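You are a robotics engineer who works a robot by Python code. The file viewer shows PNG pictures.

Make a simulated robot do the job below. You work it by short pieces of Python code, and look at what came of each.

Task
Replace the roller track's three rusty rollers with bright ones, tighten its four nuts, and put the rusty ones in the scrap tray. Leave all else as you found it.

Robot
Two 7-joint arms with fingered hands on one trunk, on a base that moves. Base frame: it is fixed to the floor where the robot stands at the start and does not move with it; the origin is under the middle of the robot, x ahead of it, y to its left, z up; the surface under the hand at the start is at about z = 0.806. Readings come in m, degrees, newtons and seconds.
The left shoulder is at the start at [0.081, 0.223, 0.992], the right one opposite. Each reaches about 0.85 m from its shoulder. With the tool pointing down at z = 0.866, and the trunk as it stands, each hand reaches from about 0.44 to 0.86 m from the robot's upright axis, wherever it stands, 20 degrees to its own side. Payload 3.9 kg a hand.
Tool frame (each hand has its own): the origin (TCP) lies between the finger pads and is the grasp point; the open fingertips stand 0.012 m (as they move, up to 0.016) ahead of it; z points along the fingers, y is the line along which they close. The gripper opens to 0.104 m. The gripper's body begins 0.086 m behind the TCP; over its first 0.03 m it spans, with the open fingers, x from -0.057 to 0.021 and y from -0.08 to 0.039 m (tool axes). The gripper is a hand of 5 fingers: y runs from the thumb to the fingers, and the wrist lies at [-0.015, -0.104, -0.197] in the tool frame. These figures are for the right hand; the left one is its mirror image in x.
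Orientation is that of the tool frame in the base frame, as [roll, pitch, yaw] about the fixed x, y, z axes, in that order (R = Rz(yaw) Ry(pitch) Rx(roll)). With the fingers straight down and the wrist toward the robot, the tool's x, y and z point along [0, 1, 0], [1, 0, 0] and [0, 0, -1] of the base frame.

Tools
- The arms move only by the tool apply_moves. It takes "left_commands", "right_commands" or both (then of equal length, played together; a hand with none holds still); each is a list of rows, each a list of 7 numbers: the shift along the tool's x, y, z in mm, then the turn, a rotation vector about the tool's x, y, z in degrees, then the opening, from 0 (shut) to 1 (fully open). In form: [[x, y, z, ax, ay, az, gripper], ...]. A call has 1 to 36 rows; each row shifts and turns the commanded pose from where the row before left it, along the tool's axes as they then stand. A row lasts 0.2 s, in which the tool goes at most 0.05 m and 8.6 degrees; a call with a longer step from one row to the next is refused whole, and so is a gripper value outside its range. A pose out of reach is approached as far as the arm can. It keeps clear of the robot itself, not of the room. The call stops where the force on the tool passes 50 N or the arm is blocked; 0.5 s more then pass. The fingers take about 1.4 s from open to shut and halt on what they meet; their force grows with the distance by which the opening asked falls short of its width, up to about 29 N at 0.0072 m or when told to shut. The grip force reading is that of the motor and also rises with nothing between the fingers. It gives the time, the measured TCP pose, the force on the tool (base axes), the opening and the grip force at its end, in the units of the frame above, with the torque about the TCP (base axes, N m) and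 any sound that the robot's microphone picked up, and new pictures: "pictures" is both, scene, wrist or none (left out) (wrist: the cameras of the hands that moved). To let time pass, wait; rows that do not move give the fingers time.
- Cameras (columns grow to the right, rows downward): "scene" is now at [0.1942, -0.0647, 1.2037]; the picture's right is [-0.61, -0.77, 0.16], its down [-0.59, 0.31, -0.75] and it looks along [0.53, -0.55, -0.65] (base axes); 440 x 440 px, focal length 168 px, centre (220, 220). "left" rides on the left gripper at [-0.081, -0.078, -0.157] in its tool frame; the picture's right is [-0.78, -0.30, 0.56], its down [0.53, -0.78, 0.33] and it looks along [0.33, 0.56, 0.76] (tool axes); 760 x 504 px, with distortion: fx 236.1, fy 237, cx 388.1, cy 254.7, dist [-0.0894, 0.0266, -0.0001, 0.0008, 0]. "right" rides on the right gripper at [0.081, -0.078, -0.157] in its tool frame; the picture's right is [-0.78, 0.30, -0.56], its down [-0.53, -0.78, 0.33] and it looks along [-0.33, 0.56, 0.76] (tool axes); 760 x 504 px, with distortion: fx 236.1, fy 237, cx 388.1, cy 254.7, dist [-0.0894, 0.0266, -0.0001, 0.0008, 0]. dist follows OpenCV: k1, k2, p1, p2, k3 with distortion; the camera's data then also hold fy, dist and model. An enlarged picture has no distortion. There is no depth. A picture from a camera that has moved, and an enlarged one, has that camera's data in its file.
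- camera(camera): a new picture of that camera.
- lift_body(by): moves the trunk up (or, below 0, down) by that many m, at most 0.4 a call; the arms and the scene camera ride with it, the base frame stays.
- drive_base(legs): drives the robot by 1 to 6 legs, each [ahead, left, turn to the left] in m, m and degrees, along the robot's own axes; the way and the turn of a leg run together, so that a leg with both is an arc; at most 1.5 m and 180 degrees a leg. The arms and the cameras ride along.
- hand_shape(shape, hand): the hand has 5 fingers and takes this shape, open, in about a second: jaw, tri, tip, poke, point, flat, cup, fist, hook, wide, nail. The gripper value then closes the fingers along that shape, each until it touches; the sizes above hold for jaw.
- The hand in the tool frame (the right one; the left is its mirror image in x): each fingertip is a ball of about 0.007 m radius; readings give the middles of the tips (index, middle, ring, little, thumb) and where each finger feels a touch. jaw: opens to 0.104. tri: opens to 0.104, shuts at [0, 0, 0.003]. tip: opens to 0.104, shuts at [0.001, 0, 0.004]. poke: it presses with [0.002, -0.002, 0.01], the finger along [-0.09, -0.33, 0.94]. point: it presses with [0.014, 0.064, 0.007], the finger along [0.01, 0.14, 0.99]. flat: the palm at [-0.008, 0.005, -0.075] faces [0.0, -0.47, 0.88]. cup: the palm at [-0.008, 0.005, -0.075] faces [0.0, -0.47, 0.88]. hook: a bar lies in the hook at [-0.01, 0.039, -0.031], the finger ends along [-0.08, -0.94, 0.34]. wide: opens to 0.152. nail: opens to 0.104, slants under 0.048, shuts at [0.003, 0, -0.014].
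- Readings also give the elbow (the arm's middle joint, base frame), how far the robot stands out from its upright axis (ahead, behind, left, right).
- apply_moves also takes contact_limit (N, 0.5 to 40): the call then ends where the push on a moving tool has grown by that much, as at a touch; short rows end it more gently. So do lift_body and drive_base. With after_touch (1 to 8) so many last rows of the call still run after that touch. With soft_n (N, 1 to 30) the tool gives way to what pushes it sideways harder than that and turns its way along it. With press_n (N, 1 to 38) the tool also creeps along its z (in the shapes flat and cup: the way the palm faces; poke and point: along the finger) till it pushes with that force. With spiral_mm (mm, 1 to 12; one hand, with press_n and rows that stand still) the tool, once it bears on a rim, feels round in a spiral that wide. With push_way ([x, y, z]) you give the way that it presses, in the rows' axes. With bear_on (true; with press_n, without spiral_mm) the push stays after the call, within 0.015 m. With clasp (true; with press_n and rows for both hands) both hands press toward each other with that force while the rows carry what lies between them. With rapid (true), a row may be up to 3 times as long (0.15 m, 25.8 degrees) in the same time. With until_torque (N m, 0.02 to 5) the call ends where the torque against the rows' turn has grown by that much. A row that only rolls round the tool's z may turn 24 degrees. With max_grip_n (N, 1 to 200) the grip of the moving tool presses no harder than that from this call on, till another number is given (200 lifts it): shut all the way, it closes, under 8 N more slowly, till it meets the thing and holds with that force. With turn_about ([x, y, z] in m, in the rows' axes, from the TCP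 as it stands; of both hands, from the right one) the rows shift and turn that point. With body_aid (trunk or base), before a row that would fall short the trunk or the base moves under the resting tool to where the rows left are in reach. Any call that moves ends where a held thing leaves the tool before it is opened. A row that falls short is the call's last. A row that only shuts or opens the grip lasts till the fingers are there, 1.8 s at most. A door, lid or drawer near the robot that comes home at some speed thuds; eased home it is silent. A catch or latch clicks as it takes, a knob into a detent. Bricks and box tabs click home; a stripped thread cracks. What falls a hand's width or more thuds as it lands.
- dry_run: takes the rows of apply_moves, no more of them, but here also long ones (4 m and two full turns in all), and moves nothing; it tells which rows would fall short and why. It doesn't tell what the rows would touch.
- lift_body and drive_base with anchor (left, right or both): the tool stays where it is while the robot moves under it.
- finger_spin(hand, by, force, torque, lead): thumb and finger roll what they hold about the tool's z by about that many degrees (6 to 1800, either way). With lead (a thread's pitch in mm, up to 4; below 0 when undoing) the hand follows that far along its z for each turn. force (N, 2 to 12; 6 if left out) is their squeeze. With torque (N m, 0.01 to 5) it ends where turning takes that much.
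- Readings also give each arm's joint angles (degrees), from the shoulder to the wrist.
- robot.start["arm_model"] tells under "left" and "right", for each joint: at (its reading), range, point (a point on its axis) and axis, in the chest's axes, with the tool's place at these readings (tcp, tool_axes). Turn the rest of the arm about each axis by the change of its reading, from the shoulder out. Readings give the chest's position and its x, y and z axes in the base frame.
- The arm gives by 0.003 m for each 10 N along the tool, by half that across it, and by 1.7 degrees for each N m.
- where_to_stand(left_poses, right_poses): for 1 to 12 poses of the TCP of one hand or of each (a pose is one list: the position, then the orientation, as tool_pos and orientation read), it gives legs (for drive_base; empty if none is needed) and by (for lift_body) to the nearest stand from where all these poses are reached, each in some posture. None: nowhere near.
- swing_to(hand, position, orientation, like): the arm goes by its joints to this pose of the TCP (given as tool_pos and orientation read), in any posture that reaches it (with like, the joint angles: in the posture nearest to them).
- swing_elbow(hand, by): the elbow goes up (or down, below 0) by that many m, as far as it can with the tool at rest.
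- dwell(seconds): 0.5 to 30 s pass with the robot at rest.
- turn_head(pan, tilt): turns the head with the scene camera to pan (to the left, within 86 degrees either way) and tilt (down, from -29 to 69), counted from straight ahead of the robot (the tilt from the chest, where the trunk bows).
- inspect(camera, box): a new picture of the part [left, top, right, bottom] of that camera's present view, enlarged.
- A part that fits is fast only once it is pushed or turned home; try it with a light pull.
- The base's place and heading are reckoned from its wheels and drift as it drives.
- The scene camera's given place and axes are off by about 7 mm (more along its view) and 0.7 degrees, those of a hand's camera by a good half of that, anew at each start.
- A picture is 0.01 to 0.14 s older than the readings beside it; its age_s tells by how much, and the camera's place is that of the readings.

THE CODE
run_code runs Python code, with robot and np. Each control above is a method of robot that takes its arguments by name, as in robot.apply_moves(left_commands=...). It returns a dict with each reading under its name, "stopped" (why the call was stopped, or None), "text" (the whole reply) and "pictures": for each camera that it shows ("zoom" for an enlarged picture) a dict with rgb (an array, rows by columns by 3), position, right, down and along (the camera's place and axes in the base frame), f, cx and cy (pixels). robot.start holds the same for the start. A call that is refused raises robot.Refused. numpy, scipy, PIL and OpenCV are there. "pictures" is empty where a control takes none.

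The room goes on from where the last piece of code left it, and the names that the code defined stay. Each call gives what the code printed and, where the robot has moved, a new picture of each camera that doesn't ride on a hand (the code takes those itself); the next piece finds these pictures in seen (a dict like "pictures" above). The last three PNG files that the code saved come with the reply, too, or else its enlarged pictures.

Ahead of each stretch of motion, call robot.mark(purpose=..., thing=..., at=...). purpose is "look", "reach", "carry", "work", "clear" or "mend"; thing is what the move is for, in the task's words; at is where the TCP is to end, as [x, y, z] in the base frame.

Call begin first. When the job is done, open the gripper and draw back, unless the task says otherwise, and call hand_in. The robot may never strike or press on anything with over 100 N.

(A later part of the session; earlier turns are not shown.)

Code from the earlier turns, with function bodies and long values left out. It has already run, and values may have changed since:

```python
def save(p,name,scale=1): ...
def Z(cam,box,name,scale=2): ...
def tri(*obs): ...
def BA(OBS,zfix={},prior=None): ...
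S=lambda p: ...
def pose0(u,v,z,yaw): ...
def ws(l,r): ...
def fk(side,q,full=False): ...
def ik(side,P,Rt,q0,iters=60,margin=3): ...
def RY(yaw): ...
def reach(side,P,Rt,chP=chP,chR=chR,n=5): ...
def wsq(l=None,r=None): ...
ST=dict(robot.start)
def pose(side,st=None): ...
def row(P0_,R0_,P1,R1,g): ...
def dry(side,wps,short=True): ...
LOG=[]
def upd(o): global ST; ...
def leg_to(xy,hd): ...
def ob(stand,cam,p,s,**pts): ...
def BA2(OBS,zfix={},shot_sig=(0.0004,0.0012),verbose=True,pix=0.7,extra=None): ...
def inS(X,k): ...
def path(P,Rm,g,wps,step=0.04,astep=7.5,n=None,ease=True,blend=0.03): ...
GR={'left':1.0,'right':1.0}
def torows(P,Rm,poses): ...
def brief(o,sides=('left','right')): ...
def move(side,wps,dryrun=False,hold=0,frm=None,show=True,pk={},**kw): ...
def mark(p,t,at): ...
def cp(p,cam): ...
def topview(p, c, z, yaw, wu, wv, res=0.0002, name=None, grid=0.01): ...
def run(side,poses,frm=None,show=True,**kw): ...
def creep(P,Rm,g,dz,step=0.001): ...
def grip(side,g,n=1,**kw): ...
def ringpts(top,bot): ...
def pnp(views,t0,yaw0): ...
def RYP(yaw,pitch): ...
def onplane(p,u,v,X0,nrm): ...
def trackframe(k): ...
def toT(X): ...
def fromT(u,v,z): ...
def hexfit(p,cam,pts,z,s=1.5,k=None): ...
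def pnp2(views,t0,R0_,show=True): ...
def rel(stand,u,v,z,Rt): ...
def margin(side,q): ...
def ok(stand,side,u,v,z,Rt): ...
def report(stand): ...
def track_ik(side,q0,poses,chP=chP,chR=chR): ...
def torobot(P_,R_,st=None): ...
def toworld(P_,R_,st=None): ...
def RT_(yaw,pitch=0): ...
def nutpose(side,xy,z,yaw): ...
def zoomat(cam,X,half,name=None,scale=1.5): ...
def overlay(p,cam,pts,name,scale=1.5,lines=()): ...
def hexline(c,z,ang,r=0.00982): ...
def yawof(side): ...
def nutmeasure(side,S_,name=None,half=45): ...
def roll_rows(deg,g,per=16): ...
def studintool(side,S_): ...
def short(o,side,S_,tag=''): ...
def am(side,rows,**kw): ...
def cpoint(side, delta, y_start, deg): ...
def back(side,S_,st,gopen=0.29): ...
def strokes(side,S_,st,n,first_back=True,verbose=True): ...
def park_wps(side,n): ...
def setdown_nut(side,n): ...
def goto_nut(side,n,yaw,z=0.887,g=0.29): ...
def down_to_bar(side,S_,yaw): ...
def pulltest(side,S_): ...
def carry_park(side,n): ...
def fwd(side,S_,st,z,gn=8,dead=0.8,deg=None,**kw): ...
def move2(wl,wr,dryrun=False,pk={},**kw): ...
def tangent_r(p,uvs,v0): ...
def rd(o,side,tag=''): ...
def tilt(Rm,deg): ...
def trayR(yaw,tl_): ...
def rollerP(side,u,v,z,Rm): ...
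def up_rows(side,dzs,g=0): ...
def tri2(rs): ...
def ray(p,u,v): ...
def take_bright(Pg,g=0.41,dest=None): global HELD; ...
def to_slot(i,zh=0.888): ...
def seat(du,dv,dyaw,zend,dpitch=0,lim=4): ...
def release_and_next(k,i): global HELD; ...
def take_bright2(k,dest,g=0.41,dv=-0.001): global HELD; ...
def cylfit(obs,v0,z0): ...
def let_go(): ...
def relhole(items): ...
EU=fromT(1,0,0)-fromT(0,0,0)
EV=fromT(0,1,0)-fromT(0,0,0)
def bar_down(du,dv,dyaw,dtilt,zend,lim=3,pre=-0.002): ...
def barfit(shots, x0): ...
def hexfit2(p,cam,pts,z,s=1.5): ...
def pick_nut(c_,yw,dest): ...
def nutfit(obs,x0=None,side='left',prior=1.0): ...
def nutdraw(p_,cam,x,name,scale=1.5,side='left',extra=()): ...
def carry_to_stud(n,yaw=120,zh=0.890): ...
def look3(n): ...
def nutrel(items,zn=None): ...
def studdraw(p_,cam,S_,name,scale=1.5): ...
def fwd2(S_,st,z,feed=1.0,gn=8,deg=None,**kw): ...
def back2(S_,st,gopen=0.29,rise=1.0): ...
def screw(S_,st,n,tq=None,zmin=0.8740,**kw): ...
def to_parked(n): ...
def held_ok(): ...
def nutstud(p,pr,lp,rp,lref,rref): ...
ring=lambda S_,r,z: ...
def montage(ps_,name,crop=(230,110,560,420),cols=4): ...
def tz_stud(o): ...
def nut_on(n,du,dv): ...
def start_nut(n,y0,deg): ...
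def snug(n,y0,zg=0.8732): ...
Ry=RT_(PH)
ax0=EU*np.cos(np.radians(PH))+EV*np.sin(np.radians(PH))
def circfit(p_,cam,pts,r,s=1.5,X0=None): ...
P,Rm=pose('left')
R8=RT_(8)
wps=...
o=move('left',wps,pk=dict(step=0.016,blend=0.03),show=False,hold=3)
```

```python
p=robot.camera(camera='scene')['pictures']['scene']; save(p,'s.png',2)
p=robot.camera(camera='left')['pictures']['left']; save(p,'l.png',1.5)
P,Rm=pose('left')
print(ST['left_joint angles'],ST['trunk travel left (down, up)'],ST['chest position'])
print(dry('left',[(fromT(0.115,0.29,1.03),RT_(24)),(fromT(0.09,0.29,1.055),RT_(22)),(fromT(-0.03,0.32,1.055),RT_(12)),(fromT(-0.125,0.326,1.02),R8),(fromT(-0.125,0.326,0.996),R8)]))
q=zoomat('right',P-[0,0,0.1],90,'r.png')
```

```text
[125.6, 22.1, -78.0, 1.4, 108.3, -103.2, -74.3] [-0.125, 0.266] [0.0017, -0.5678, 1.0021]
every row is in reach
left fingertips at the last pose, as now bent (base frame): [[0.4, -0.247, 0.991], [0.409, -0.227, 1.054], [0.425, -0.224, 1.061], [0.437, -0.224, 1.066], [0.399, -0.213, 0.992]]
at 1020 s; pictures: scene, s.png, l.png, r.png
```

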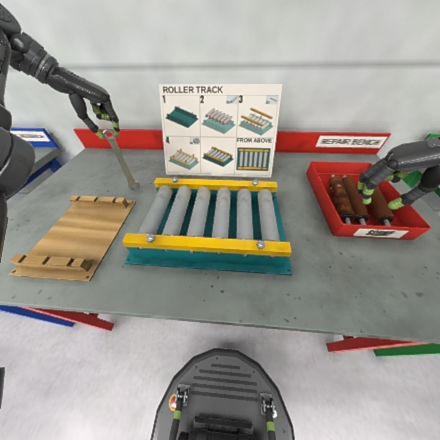

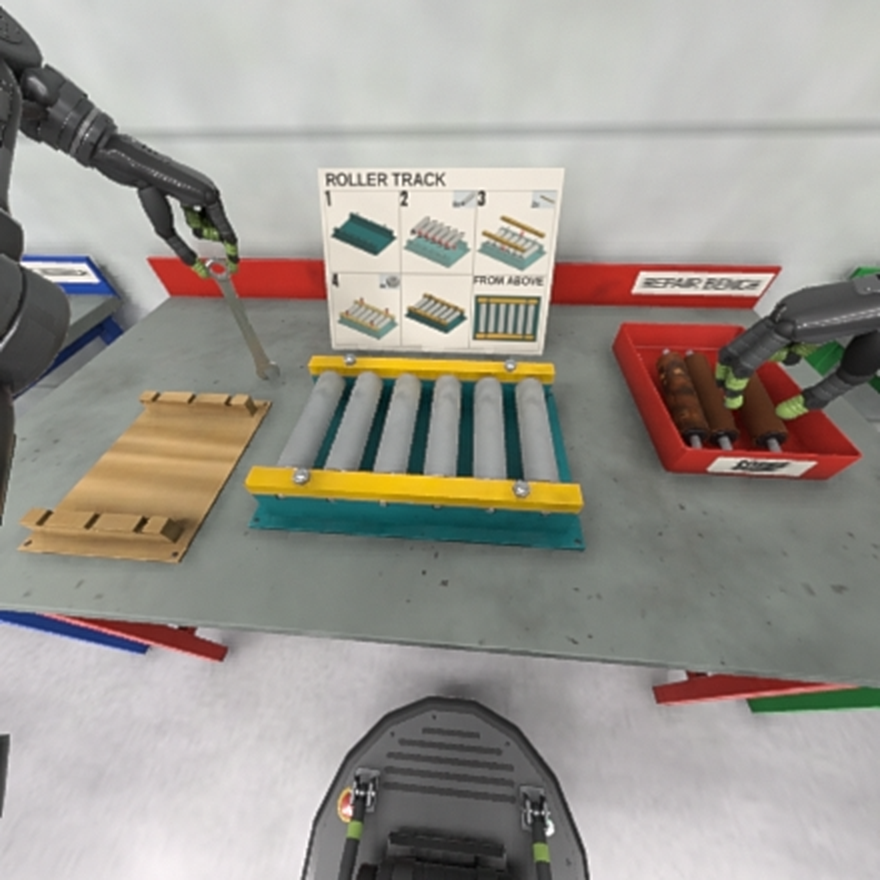

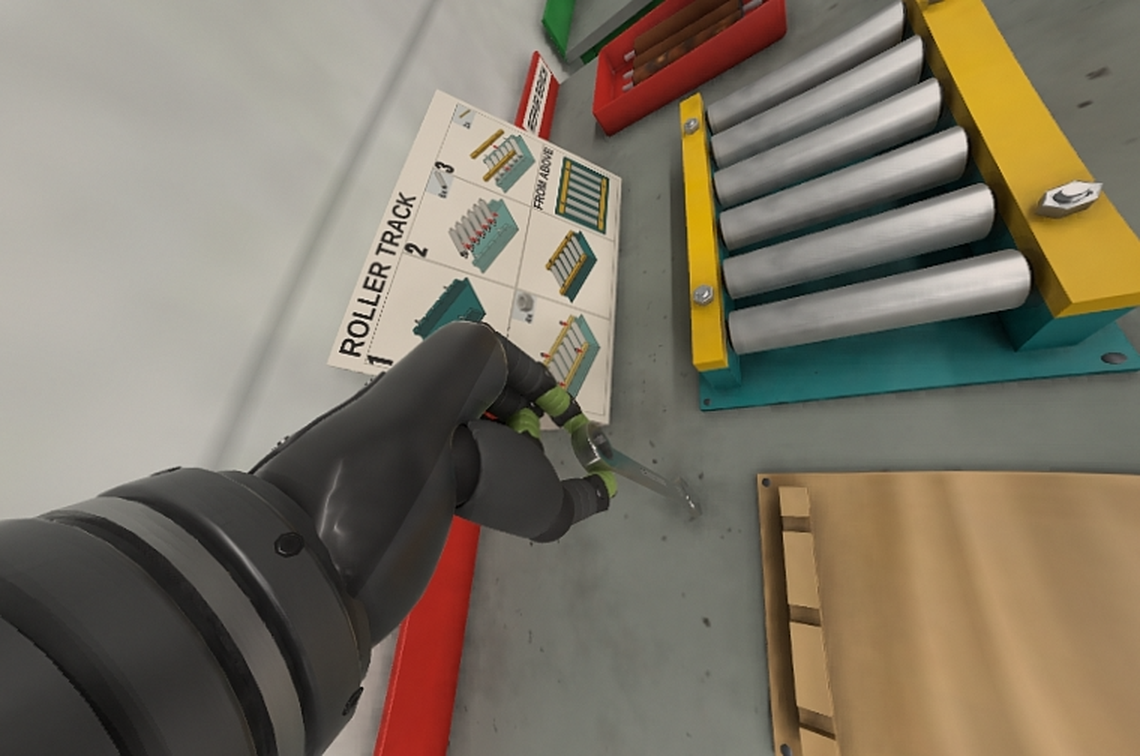

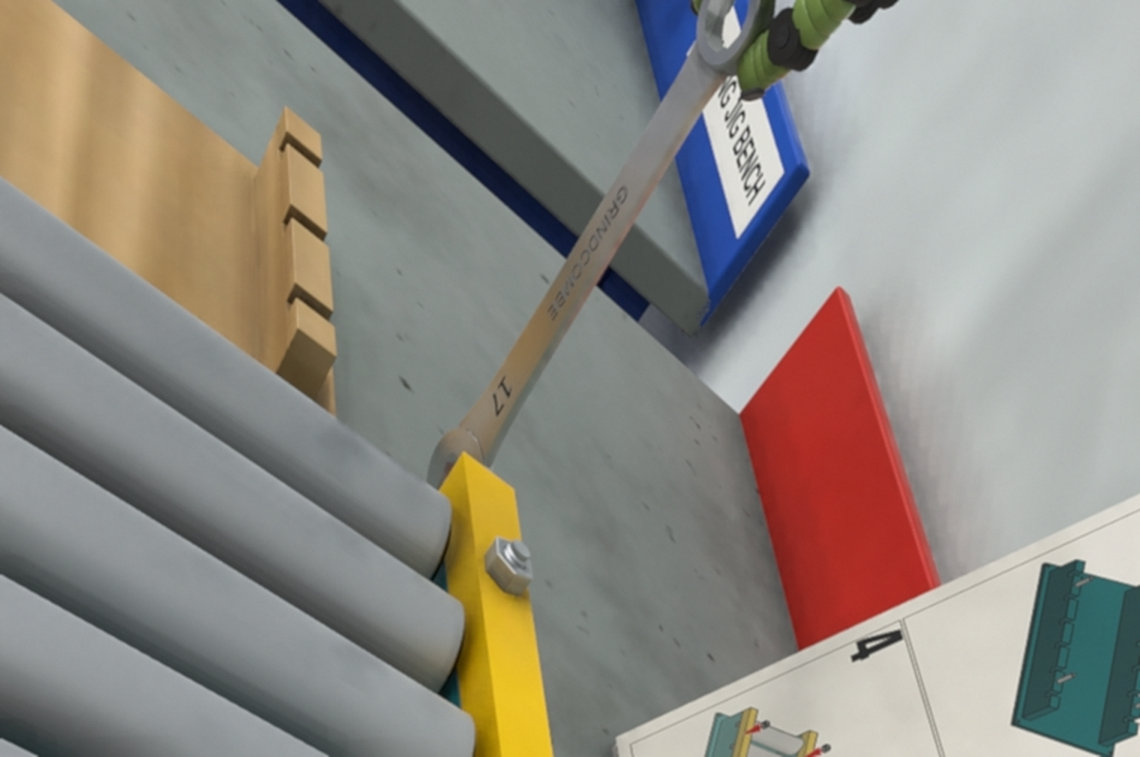

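```python
wps=[(fromT(0.118,0.29,1.03),RT_(24),0),(fromT(0.09,0.292,1.055),RT_(21),0),(fromT(-0.02,0.316,1.055),RT_(12),0),(fromT(-0.10,0.33,1.035),R8,0),(fromT(-0.123,0.326,1.008),R8,0)]
P,Rm=pose('left'); poses=path(P,Rm,0,wps,step=0.014,astep=3)
txt=robot.dry_run(left_commands=torows(P,Rm,poses))['text']; print(len(poses),txt[:200])
if txt.startswith('every row is in reach'):
    mark('carry','spanner',wps[-1][0])
    o=run('left',poses,max_grip_n=8); rd(o,'left')
    p=robot.camera(camera='left')['pictures']['left']; save(p,'l.png',1.5)
    q=zoomat('scene',pose('left')[0]-[0,0,0.1],60,'s.png')
```

```text
24 every row is in reach
left fingertips at the last pose, as now bent (base frame): [[0.402, -0.247, 1.003], [0.411, -0.228, 1.066], [0.427, -0.224, 1.073], [0.439, -0.224, 1.078], [0.401, -0.213, 1.004
t 1025.0 stopped None {}
  left [0.4002, -0.23, 1.0074] [179.8, -0.3, 0.2] F [0.1, 1.0, 0.0] T [-0.03, 0.0, 0.0] w 0.0181 gf 8.3 {'left_touch': [[-0.0004, 0.0125, 0.0038], None, None, None, [0.0004, -0.0119, 0.0032]]}
    q [122.1, 79.0, -70.9, 92.5, 130.9, -105.8, -50.3]
    err mm [-3.0099 -0.7227 -0.6   ] deg [-0.1988 -0.3008 -0.0637] {'left_touch': [[-0.0004, 0.0125, 0.0038], None, None, None, [0.0004, -0.0119, 0.0032]], "left joints allow a turn about the tool's z of": [20.0, -120.0]}
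    tips [[0.0001, 0.0165, 0.0039], [0.0094, -0.0023, -0.059], [0.0252, -0.0049, -0.0668], [0.0371, -0.0049, -0.07], [-0.0013, -0.0171, 0.003]]
 t 1025.0 T [-0.1259  0.3249  1.0074] rpy [179.8, -0.3, 0.2] F [0.1, 1.0, 0.0] Tq [-0.03, 0.0, 0.0] w 0.0181 gf 8.3 
    tips [[0.1, 16.5, 3.9], [9.4, -2.3, -59.0], [-1.3, -17.1, 3.0]] touch [[-0.0004, 0.0125, 0.0038], None, None, None, [0.0004, -0.0119, 0.0032]]  {}
at 1025 s; pictures: scene, l.png, s.png
```

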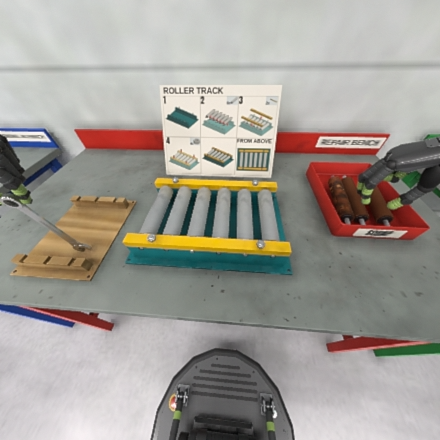

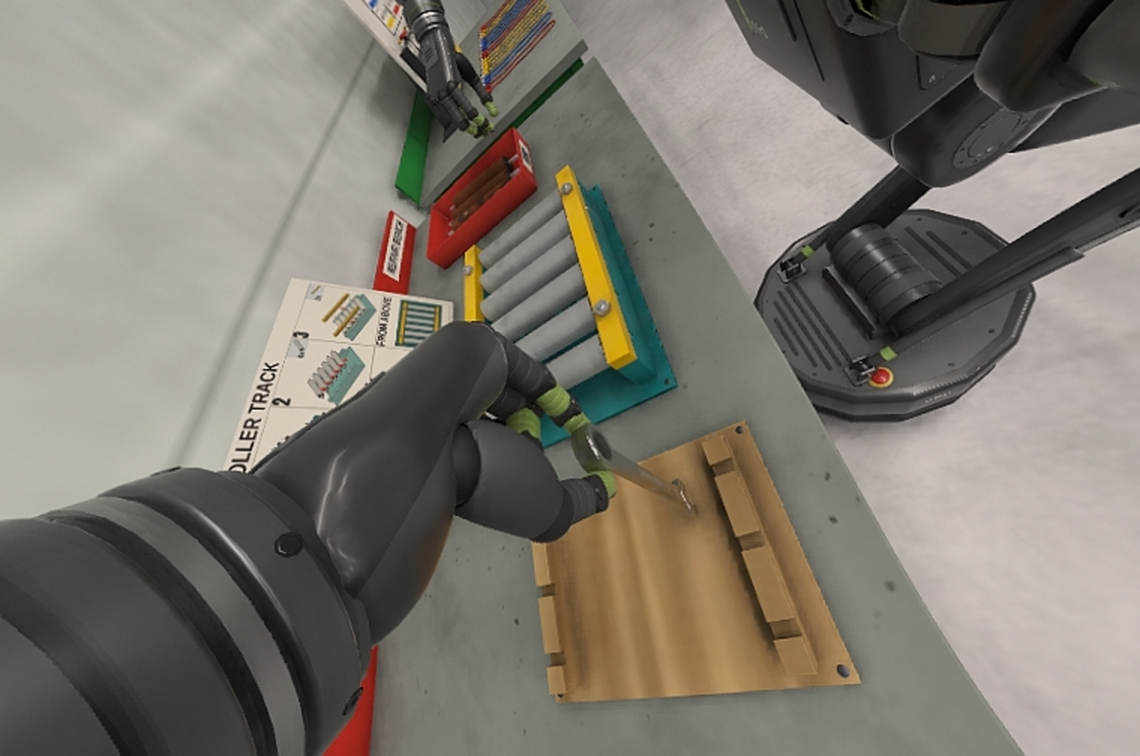

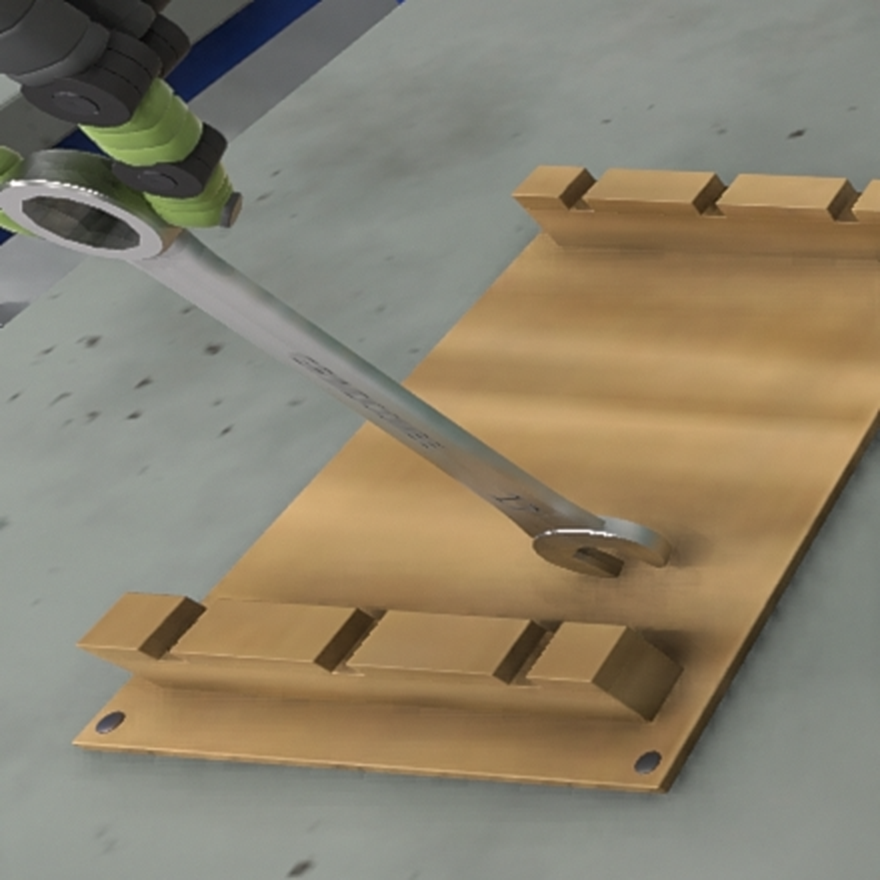

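```python
qs=q
ql=Z('left',[420,295,500,348],'l.png',1.5)
qs=zoomat('scene',pose('left')[0]-[0,0,0.185],16,'s.png')
```

```text
at 1025 s; pictures: l.png, s.png
```

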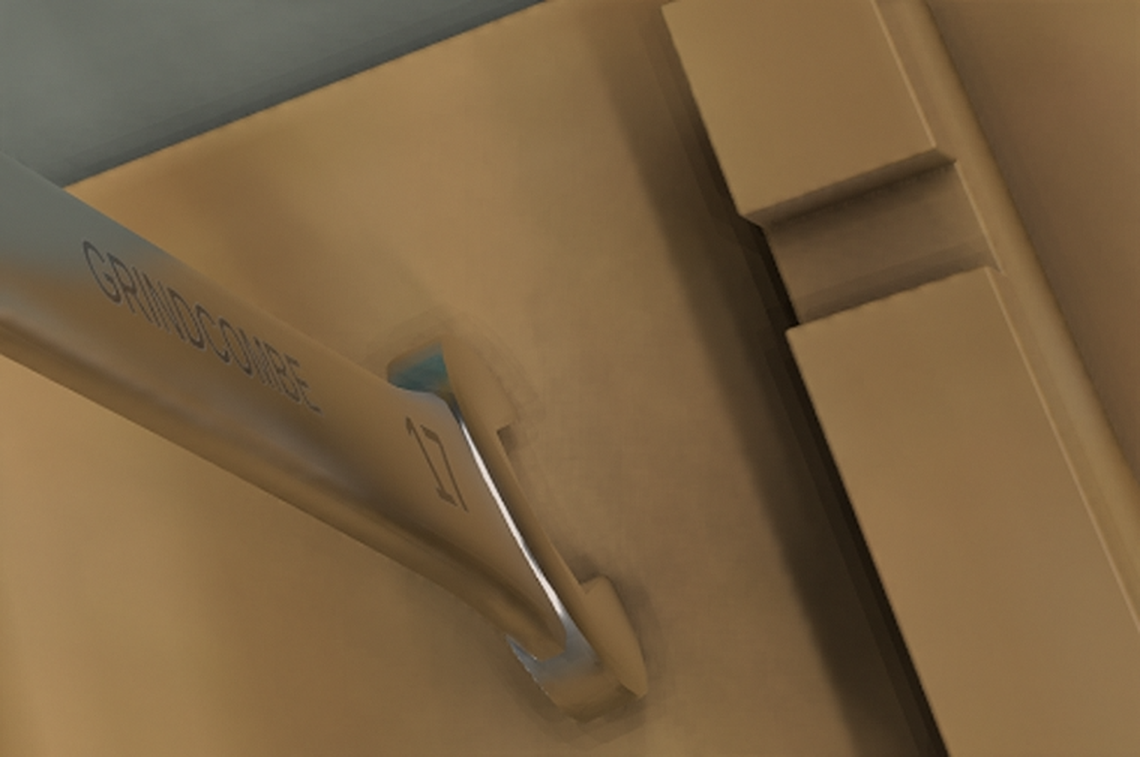

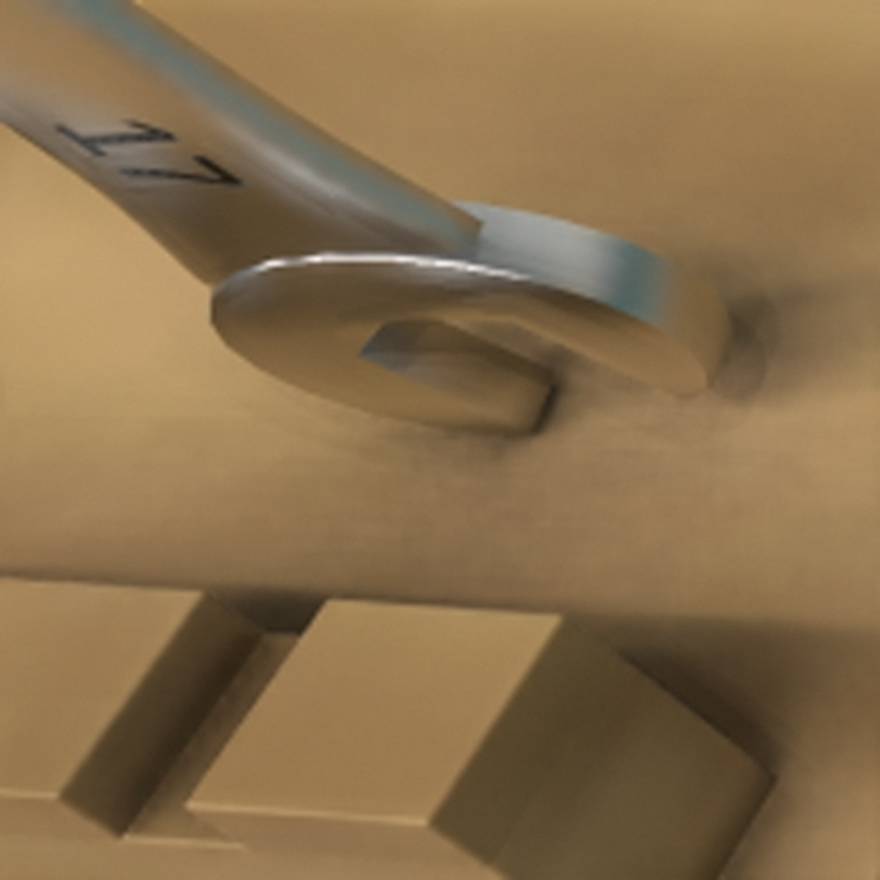

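```python
cl=cp(ql,'left'); cs=cp(qs,'scene')
for a,b in [((603,576),(538,432)),((512,425),(690,394))]:
    X,r=tri((cl,a[0]/1.5,a[1]/1.5),(cs,b[0]/2,b[1]/2)); print(toT(X),r)
# rail corner check
X,r=tri((cl,934/1.5,148/1.5),(cs,187/2,805/2)); print('rail',toT(X),r)
X,r=tri((cl,741/1.5,215/1.5),(cs,328/2,600/2)); print('rail',toT(X),r)
```

```text
[-0.1149  0.3351  0.8043] [0.1, 0.1]
[-0.1119  0.3185  0.8084] [0.2, 0.2]
rail [-0.1679  0.3123  0.836 ] [0.3, 0.3]
rail [-0.1486  0.3122  0.8362] [0.3, 0.3]
at 1025 s; pictures: none, as the robot has not moved
```

```python
P,Rm=pose('left'); d8=np.cos(np.radians(8))*EU+np.sin(np.radians(8))*EV
poses=[(P+d8*0.0015*k-[0,0,0.001*k],R8,0) for k in range(1,13)]
mark('carry','spanner',fromT(0.066,0.352,0.847))
o=run('left',poses,contact_limit=2.2); rd(o,'left')
ql=Z('left',[420,295,500,348],'l.png',1.5)
```

```text
t 1026.1 stopped stopped in row 3 (left hand): the force on the tool changed by as much as was asked; the commanded pose now lies on the row's line, as far along as the tool got {}
  left [0.4033, -0.2305, 1.0066] [179.8, 0.0, 0.3] F [-0.1, -0.7, 1.9] T [0.01, 0.01, -0.01] w 0.0182 gf 7.9 {'left_touch': [[0.0002, 0.0126, 0.0041], None, None, None, [-0.0002, -0.0118, 0.003]]}
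    q [122.0, 78.7, -70.8, 92.0, 130.9, -106.0, -50.3]
    err mm [-14.8998  -0.5827  11.2   ] deg [-0.2    -0.001   0.0369] {'left_touch': [[0.0002, 0.0126, 0.0041], None, None, None, [-0.0002, -0.0118, 0.003]], "left joints allow a turn about the tool's z of": [20.0, -120.0], 'stopped in row 3 (left hand)': "the force on the tool changed by as much as was asked; the commanded pose now lies on the row's line, as far along as the tool got"}
    tips [[0.0001, 0.0165, 0.0039], [0.0094, -0.0023, -0.059], [0.0252, -0.0049, -0.0668], [0.0371, -0.0049, -0.07], [-0.0013, -0.0171, 0.003]]
 t 1026.1 T [-0.1227  0.3248  1.0066] rpy [179.8, 0.0, 0.3] F [-0.1, -0.7, 1.9] Tq [0.01, 0.01, -0.01] w 0.0182 gf 7.9 
    tips [[0.1, 16.5, 3.9], [9.4, -2.3, -59.0], [-1.3, -17.1, 3.0]] touch [[0.0002, 0.0126, 0.0041], None, None, None, [-0.0002, -0.0118, 0.003]] stopped in row 3 (left hand): the force on the tool changed by as much as was asked; the c {}
at 1026 s; pictures: scene, l.png
```

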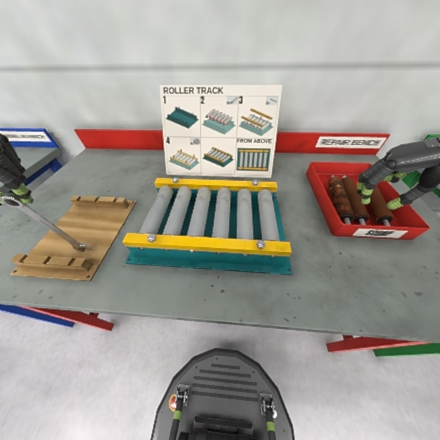

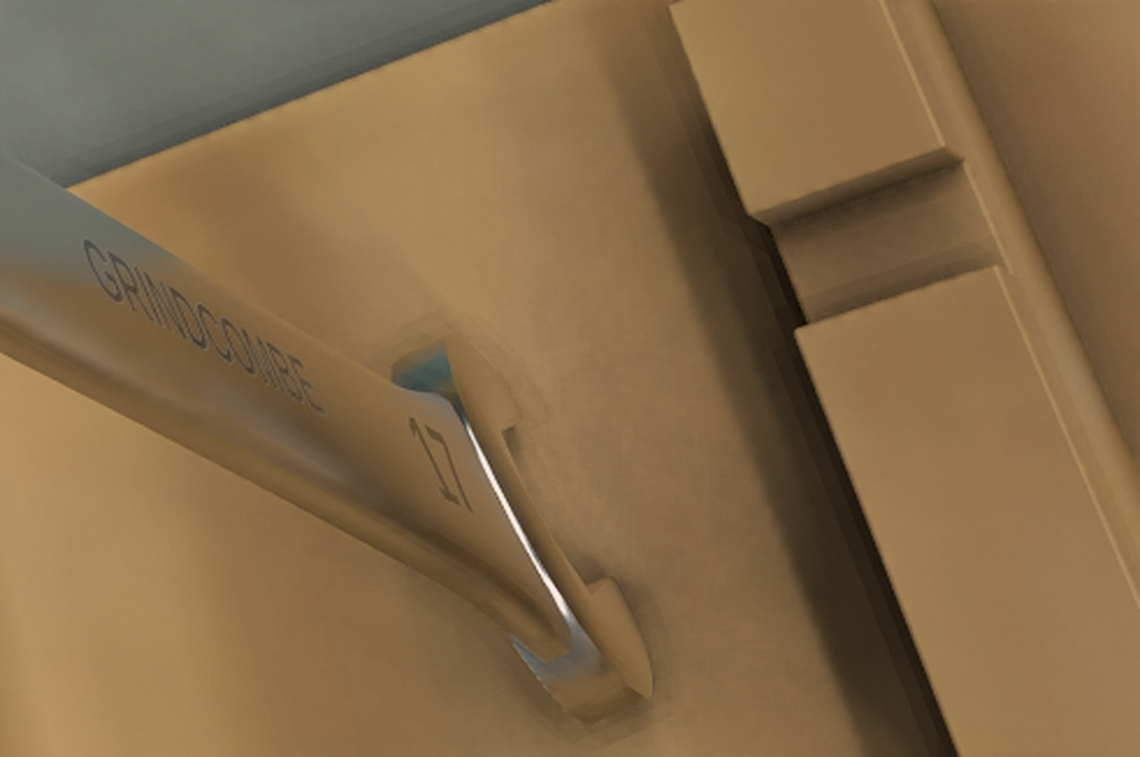

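```python
P,Rm=pose('left'); C=fromT(-0.1132,0.3262,0.805+0.0035)
r0=np.linalg.norm(P-C); th0=np.degrees(np.arcsin((P-C)@d8/r0)); print(r0,th0)
ths=np.linspace(th0,78.3,26)[1:]
poses=[(C+(r0-0.0006-0.002*max(0,(t-35))/45)*(d8*np.sin(np.radians(t))+np.array([0,0,1])*np.cos(np.radians(t))),R8,0) for t in ths]
print(toT(poses[-1][0]))
txt=robot.dry_run(left_commands=torows(P,Rm,poses))['text']; print(len(poses),txt[:200])
if txt.startswith('every row is in reach'):
    o=run('left',poses,contact_limit=7,show=False); rd(o,'left')
    p=robot.camera(camera='left')['pictures']['left']; save(p,'l.png',1.5)
    q=zoomat('scene',fromT(0,0.34,0.83),50,'s.png')
```

```text
0.19833480921090985 -2.7882449363490105
[0.0767 0.3529 0.8482]
25 every row is in reach
left fingertips at the last pose, as now bent (base frame): [[0.604, -0.245, 0.844], [0.613, -0.227, 0.907], [0.629, -0.224, 0.914], [0.641, -0.224, 0.919], [0.603, -0.211, 0.845
 t 1037.8 T [0.0733 0.3536 0.8488] rpy [-179.6, -0.1, 0.1] F [-0.5, 1.7, 2.4] Tq [0.04, 0.03, 0.01] w 0.0204 gf 8.0 
    tips [[0.1, 16.5, 3.9], [9.4, -2.3, -59.0], [-1.5, -17.3, 1.3]] touch [[0.0008, 0.0133, 0.0046], None, None, None, [-0.0028, -0.0139, 0.005]]  {}
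at 1038 s; pictures: scene, l.png, s.png
```

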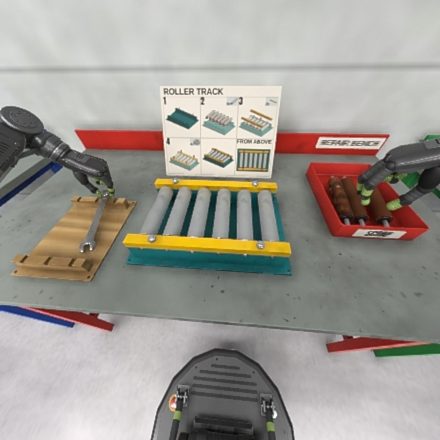

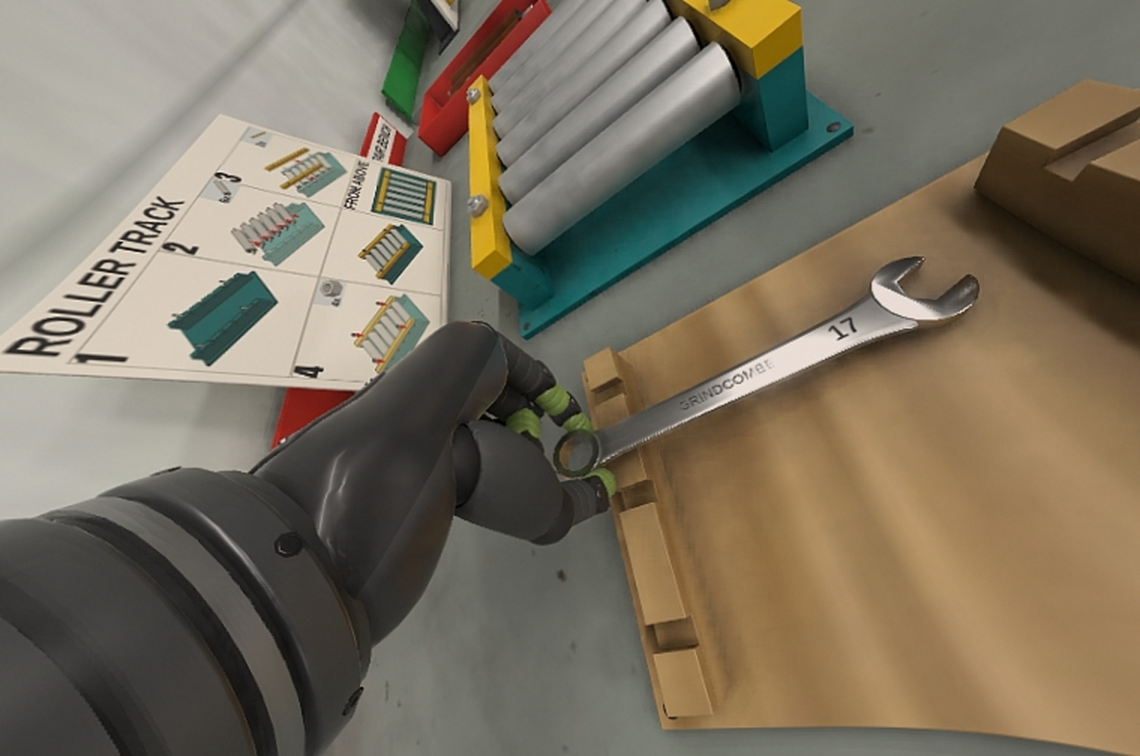

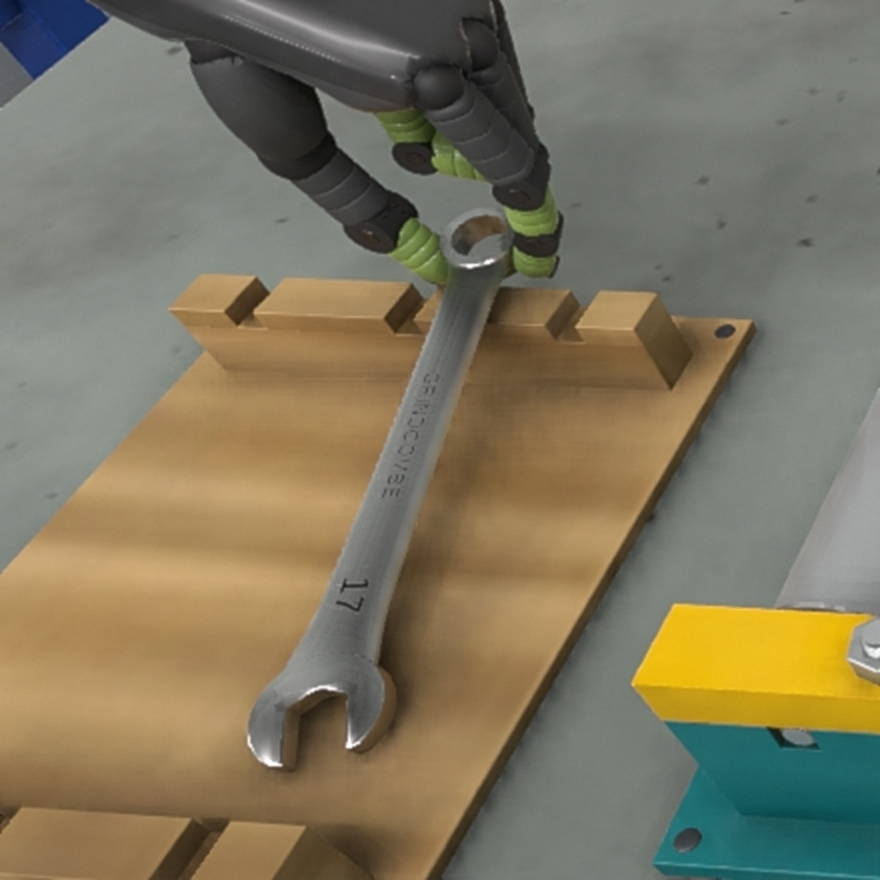

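```python
ql=Z('left',[350,260,450,340],'l.png',1.5)
qs=zoomat('scene',fromT(0.065,0.353,0.842),14,'s.png')
qr=zoomat('right',fromT(0.065,0.353,0.842),25,'r.png')
```

```text
at 1038 s; pictures: l.png, s.png, r.png
```

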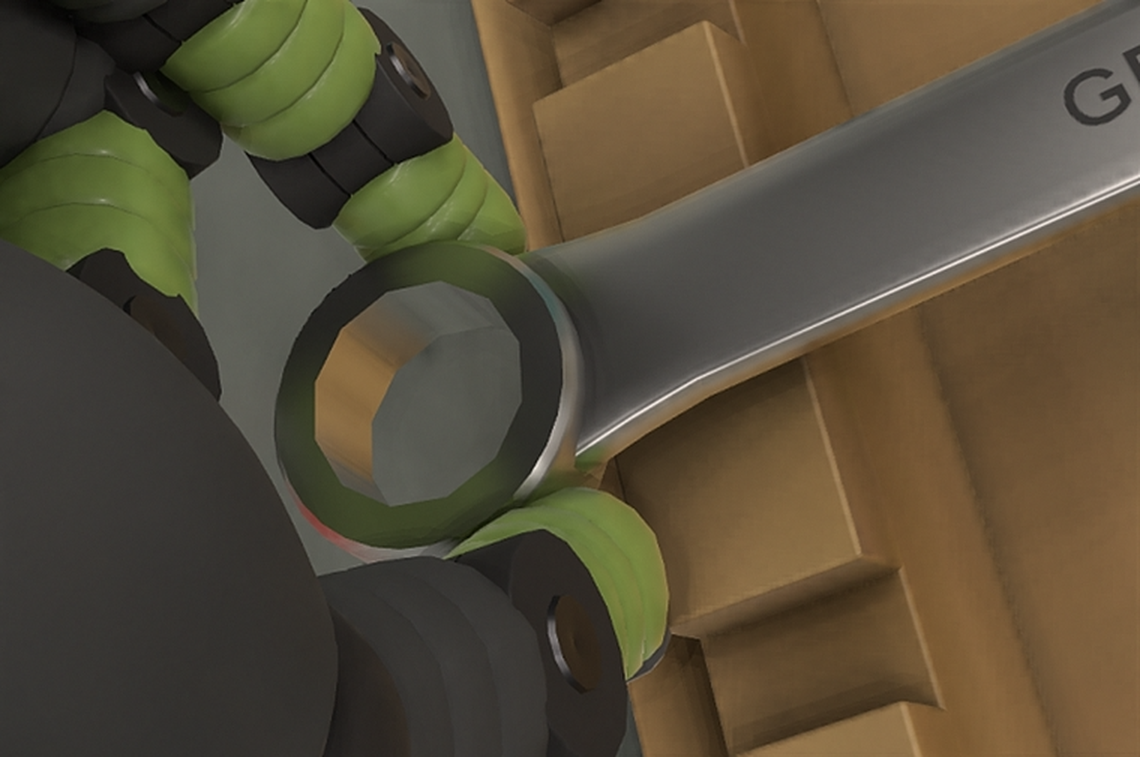

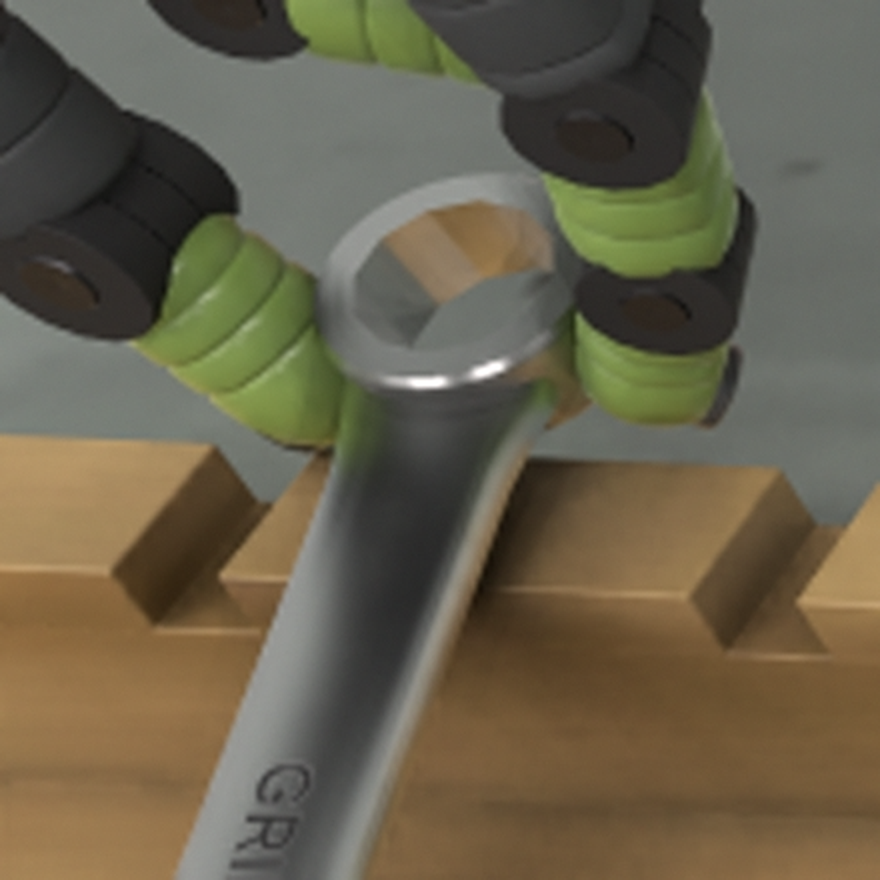

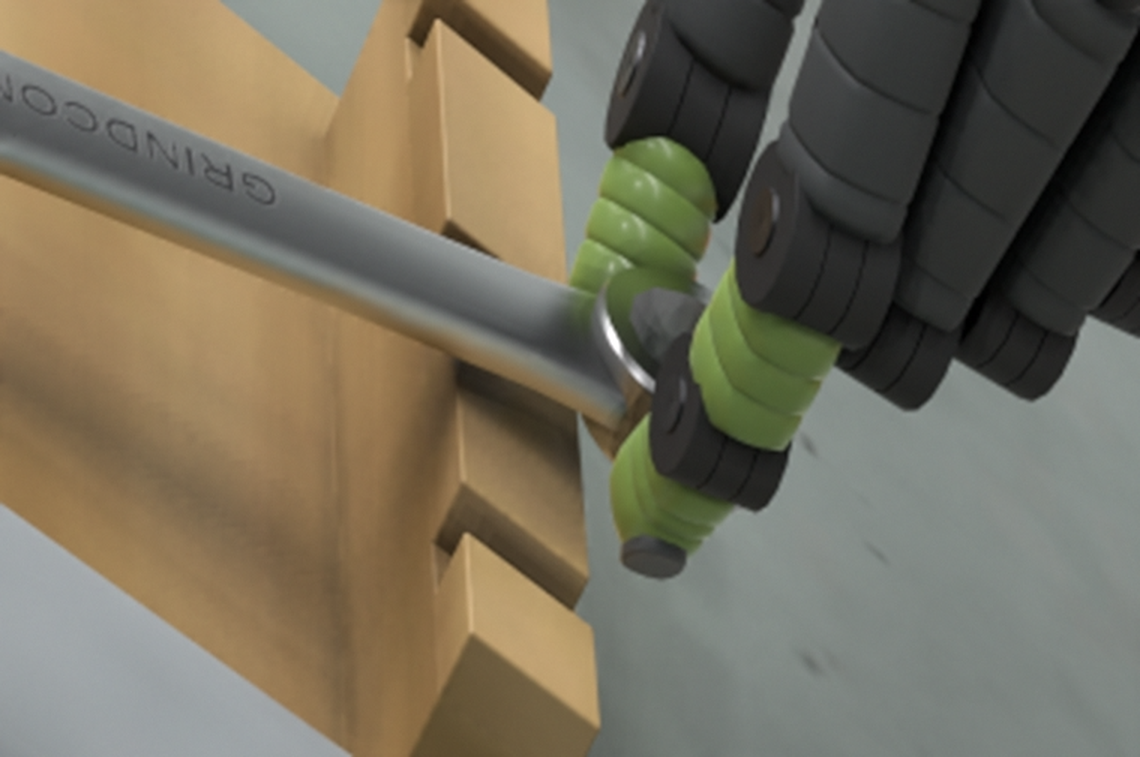

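```python
print(type(LOG),len(LOG)); print(type(LOG[0]), str(LOG[0])[:300])
import re
for i,e in enumerate(LOG):
    s=e if isinstance(e,str) else (e.get('text','') if isinstance(e,dict) else str(e))
    if 'roll' in s and ('stroke' in s):
        m=re.findall(r'[^\n]*(?:rolled|stroke|stopped|torque)[^\n]*',s)
        print(i,s[:20].replace('\n',' '),[x[:160] for x in m][:5])
```

```text
<class 'list'> 327
<class 'dict'> {'stopped': None, 'text': 'clock: 2.8\nleft_tool_pos: [0.3858, -0.5903, 1.0936]\nleft_orientation: [-179.8, -0.1, 53.4]\nleft_contact_force: [0.1, -0.2, 1.1]\nleft_torque: [0.02, -0.01, 0.0]\nleft_grip_width: 0.1037\nleft_grip_force: 0.0\nleft_shape: jaw\nleft_fingertips: [[-0.0056, 0.058, 0.0031], 
27 clock: 78.6 left_too ['left_torque: [-0.02, -0.02, 0.01]', 'right_torque: [0.02, -0.01, 0.02]', 'fingers rolled: -45.0', 'strokes: 2']
29 clock: 139.9 left_to ['left_torque: [-0.02, 0.01, 0.0]', 'right_torque: [0.01, -0.01, 0.0]', 'fingers rolled: -720.0', 'strokes: 5']
at 1038 s; pictures: none, as the robot has not moved
```

```python
for i in range(len(LOG)):
    e=LOG[i]
    if 'fingers rolled' in e or (e.get('stopped') and 'torque' in e['stopped']):
        print(i,e['clock'],'L',toT(np.array(e['left_tool_pos'])).round(3),e['left_torque'],'R',e['right_torque'],e.get('fingers rolled'),e.get('strokes'),(e.get('stopped') or '')[:150])
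print(LOG[27]['text'][-900:])
```

```text
27 78.6 L [-0.109  0.127  0.874] [-0.02, -0.02, 0.01] R [0.02, -0.01, 0.02] -45.0 2 
29 139.9 L [-0.109  0.123  0.883] [-0.02, 0.01, 0.0] R [0.01, -0.01, 0.0] -720.0 5 
288 918.9 L [ 0.114 -0.125  0.874] [-0.03, -0.02, 0.08] R [0.05, 0.01, -0.01] None None stopped in row 11 (left hand): the torque grew by the amount asked; the commanded pose is now the measured one
314 1002.3 L [0.112 0.123 0.875] [-0.01, 0.02, 0.12] R [-0.02, 0.02, 0.01] None None stopped in row 11 (left hand): the torque grew by the amount asked; the commanded pose is now the measured one
0, -114.8, 99.7]
left_elbow: [0.3202, -0.1427, 0.9892]
right_tool_pos: [0.2464, -1.0295, 0.9994]
right_orientation: [-179.9, -0.1, 82.4]
right_contact_force: [0.7, -0.1, -0.4]
right_mean force: [-0.04, 0.24, 0.08]
right_torque: [0.02, -0.01, 0.02]
right_grip_width: 0.1036
right_grip_force: 0.1
right_shape: jaw
right_fingertips: [[0.0066, 0.058, 0.003], [-0.0113, 0.0585, 0.0045], [-0.0275, 0.0591, -0.0002], [-0.0426, 0.0571, -0.0184], [-0.0003, -0.0587, 0.0022]]
right_joint angles: [62.0, 127.9, -24.5, 122.4, 118.7, -63.1, 13.5]
right_elbow: [-0.1569, -1.0374, 1.1352]
trunk travel left (down, up): [-0.125, 0.267]
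robot x, y, heading: [-0.042, -0.5625, -7.9]
stands out: [0.474, 0.44, 0.535, 0.561]
chest position: [0.0002, -0.5683, 1.001]
chest axes: [[0.9599, -0.1274, -0.2497], [0.1318, 0.9913, 0.0007], [0.2474, -0.0336, 0.9683]]
head pan, tilt: [5.0, 35.0]
fingers rolled: -45.0
strokes: 2
at 1038 s; pictures: none, as the robot has not moved
```

```python
for e in LOG[::-1]:
    if e.get('left_shape')=='tri' and 0.010<e['left_grip_width']<0.04:
        print(e['clock'],e['left_grip_width'],e['left_grip_force'],(np.array(e['left_fingertips'])*1000).round(1).tolist())
```

```text
682.3 0.0397 0.0 [[-8.6, 27.1, 3.9], [8.8, 27.3, 3.2], [25.1, -7.9, -54.7], [36.5, -9.1, -62.2], [0.8, -27.4, 3.1]]
678.4 0.0397 0.1 [[-8.6, 27.1, 3.9], [8.8, 27.3, 3.2], [25.1, -7.9, -54.7], [36.5, -9.1, -62.2], [0.8, -27.4, 3.1]]
677.2 0.0397 0.1 [[-8.6, 27.1, 3.9], [8.8, 27.3, 3.2], [25.1, -7.9, -54.7], [36.5, -9.1, -62.2], [0.8, -27.4, 3.1]]
673.2 0.0397 0.1 [[-8.6, 27.1, 3.9], [8.8, 27.3, 3.2], [25.1, -7.9, -54.7], [36.5, -9.1, -62.2], [0.8, -27.4, 3.1]]
670.6 0.0397 0.0 [[-8.6, 27.1, 3.9], [8.8, 27.3, 3.2], [25.1, -7.9, -54.7], [36.5, -9.1, -62.2], [0.8, -27.4, 3.1]]
669.3 0.0397 0.0 [[-8.6, 27.1, 3.9], [8.8, 27.3, 3.2], [25.1, -7.9, -54.7], [36.5, -9.1, -62.2], [0.8, -27.4, 3.1]]
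667.8 0.0397 0.1 [[-8.6, 27.1, 3.9], [8.8, 27.3, 3.2], [25.1, -7.9, -54.7], [36.5, -9.1, -62.2], [0.8, -27.4, 3.1]]
665.4 0.0397 0.0 [[-8.6, 27.1, 3.9], [8.8, 27.3, 3.2], [25.1, -7.9, -54.7], [36.5, -9.1, -62.2], [0.8, -27.4, 3.1]]
662.0 0.0397 0.1 [[-8.6, 27.1, 3.9], [8.8, 27.3, 3.2], [25.1, -7.9, -54.7], [36.5, -9.1, -62.2], [0.8, -27.4, 3.1]]
660.4 0.0397 0.1 [[-8.6, 27.1, 3.9], [8.8, 27.3, 3.2], [25.1, -7.9, -54.7], [36.5, -9.1, -62.2], [0.8, -27.4, 3.1]]
656.3 0.0397 0.1 [[-8.6, 27.1, 3.9], [8.8, 27.3, 3.2], [25.1, -7.9, -54.7], [36.5, -9.1, -62.2], [0.8, -27.4, 3.1]]
654.0 0.0397 0.1 [[-8.6, 27.1, 3.9], [8.8, 27.3, 3.2], [25.1, -7.9, -54.7], [36.5, -9.1, -62.2], [0.8, -27.4, 3.1]]
652.8 0.0397 0.1 [[-8.6, 27.1, 3.9], [8.8, 27.3, 3.2], [25.1, -7.9, -54.7], [36.5, -9.1, -62.2], [0.8, -27.4, 3.1]]
651.4 0.0397 0.0 [[-8.6, 27.1, 3.9], [8.8, 27.3, 3.2], [25.1, -7.9, -54.7], [36.5, -9.1, -62.2], [0.8, -27.4, 3.1]]
648.5 0.0397 0.0 [[-8.6, 27.1, 3.9], [8.8, 27.3, 3.2], [25.1, -7.9, -54.7], [36.5, -9.1, -62.2], [0.8, -27.4, 3.1]]
642.6 0.0375 0.1 [[-8.4, 27.8, 4.0], [9.2, 25.8, 3.8], [24.7, -3.3, -65.3], [37.1, -5.3, -70.1], [-0.4, -26.0, 3.1]]
641.9 0.0334 18.3 [[-9.2, 25.4, 4.1], [9.5, 24.6, 4.1], [24.7, -3.3, -65.3], [37.1, -5.3, -70.1], [-0.1, -23.8, 2.2]]
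638.6 0.0344 17.8 [[-7.6, 24.6, 5.0], [9.5, 24.6, 4.1], [25.0, -5.6, -64.3], [36.4, -5.8, -70.4], [-0.1, -23.8, 2.2]]
633.1 0.0345 17.4 [[-7.6, 24.6, 5.0], [9.5, 24.6, 4.1], [25.0, -5.6, -64.3], [36.4, -5.8, -70.4], [-0.1, -23.8, 2.2]]
631.8 0.0349 17.9 [[-7.6, 24.6, 5.0], [9.5, 24.6, 4.1], [25.1, -5.8, -63.1], [35.6, -7.8, -68.4], [-0.1, -23.8, 2.2]]
623.0 0.0359 0.0 [[-9.2, 26.2, 4.2], [9.0, 25.3, 4.6], [24.9, -5.2, -64.4], [37.2, -6.1, -70.4], [0.4, -25.2, 2.6]]
622.4 0.0344 17.8 [[-8.2, 24.0, 4.1], [9.3, 23.3, 2.8], [24.9, -5.2, -64.4], [37.2, -6.1, -70.4], [-0.3, -24.5, 3.1]]
619.1 0.0338 17.9 [[-8.2, 24.0, 4.1], [9.3, 23.3, 2.8], [24.9, -5.2, -64.4], [37.2, -6.1, -70.4], [-1.8, -23.3, 2.9]]
615.0 0.0339 17.9 [[-8.9, 23.4, 4.5], [9.6, 24.8, 3.7], [24.9, -5.2, -64.4], [37.2, -6.1, -70.4], [-1.8, -23.3, 2.9]]
613.0 0.0339 17.8 [[-8.9, 23.4, 4.5], [9.6, 24.8, 3.7], [24.9, -5.2, -64.4], [37.2, -6.1, -70.4], [-1.8, -23.3, 2.9]]
608.0 0.0258 4.6 [[-8.2, 18.3, 2.8], [9.2, 18.7, 2.9], [25.2, -6.5, -60.5], [36.4, -7.4, -65.8], [-1.4, -16.2, 1.0]]
607.5 0.0246 6.2 [[-7.8, 15.1, 1.9], [8.9, 12.6, 0.2], [25.4, -4.1, -66.4], [37.4, -5.1, -70.4], [-0.7, -6.0, -1.8]]
606.1 0.0344 17.8 [[-9.1, 23.1, 4.4], [7.5, 24.8, 2.9], [24.4, -7.4, -62.2], [35.8, -7.1, -66.9], [-0.3, -23.7, 2.6]]
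597.1 0.0339 18.2 [[-9.0, 23.8, 3.8], [8.8, 23.8, 2.8], [25.2, -3.9, -64.8], [37.3, -4.4, -70.7], [-0.4, -24.6, 2.8]]
595.1 0.0339 18.2 [[-8.0, 23.7, 4.5], [8.8, 23.8, 2.8], [25.2, -3.9, -64.8], [37.3, -4.4, -70.7], [-0.4, -24.6, 2.8]]
592.2 0.0338 17.6 [[-8.2, 25.0, 4.4], [9.6, 24.1, 2.0], [25.2, -3.9, -64.8], [37.3, -4.4, -70.7], [-1.1, -23.6, 2.8]]
589.2 0.034 18.0 [[-8.8, 23.6, 3.5], [9.6, 24.1, 2.0], [24.5, -4.4, -65.6], [37.3, -4.4, -70.7], [0.6, -24.8, 2.8]]
587.9 0.0346 18.1 [[-8.8, 23.6, 3.5], [9.6, 24.1, 2.0], [25.0, -6.5, -62.2], [36.6, -7.0, -68.1], [0.6, -24.8, 2.8]]
48.4 0.0306 0.0 [[-8.2, 19.6, 3.3], [9.2, 21.5, 2.8], [25.0, -7.0, -56.4], [37.4, -7.7, -62.3], [0.4, -22.2, 2.6]]
20.2 0.0134 5.2 [[-8.6, 11.9, 4.0], [7.2, 12.5, 4.3], [24.6, -6.6, -56.9], [37.8, -7.7, -62.3], [0.2, -16.6, 3.5]]
19.0 0.0261 0.1 [[-7.9, 19.5, 3.6], [8.6, 19.4, 4.6], [25.1, -7.5, -55.0], [36.0, -7.7, -62.1], [-0.2, -20.6, 3.0]]
16.5 0.0137 4.7 [[-8.1, 10.8, 2.9], [8.6, 11.7, 3.3], [25.2, -6.7, -57.9], [36.1, -8.6, -63.8], [0.2, -13.6, 1.7]]
14.9 0.0344 0.0 [[-8.9, 23.5, 4.5], [8.8, 24.1, 4.1], [25.3, -7.0, -55.2], [37.7, -8.1, -61.9], [0.4, -26.1, 3.4]]
at 1038 s; pictures: none, as the robot has not moved
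```

```python
P,Rm=pose('left')
mark('clear','spanner',P+[0,0,0.03])
o=run('left',[(P+d8*0.0012,R8,0.30),(P+d8*0.0015+[0,0,0.001],R8,0.36)],show=False)
G0=fromT(0.0,0.343,0.885)
mark('reach','spanner',fromT(0.0,0.343,0.834))
o=move('left',[(P+[0,0,0.03],R8,0.5),(G0,R8,0.8)],pk=dict(step=0.02),show=False)
o=upd(robot.hand_shape(shape='tri',hand='left')); GR['left']=1; rd(o,'left')
pl=robot.camera(camera='left')['pictures']['left']; save(pl,'l.png',1.5)
qs=zoomat('scene',fromT(-0.02,0.34,0.83),40,'s.png')
```

```text
t 1042.4 T [-0.0005  0.3415  0.8844] rpy [179.9, 0.0, 0.6] F [0.1, 0.8, 0.8] Tq [-0.01, 0.0, 0.0] w 0.0972 gf 0.0 
    tips [[-8.4, 58.1, 2.9], [8.9, 56.1, 4.9], [0.5, -58.9, 1.8]] touch None  {}
at 1045 s; pictures: scene, l.png, s.png
```

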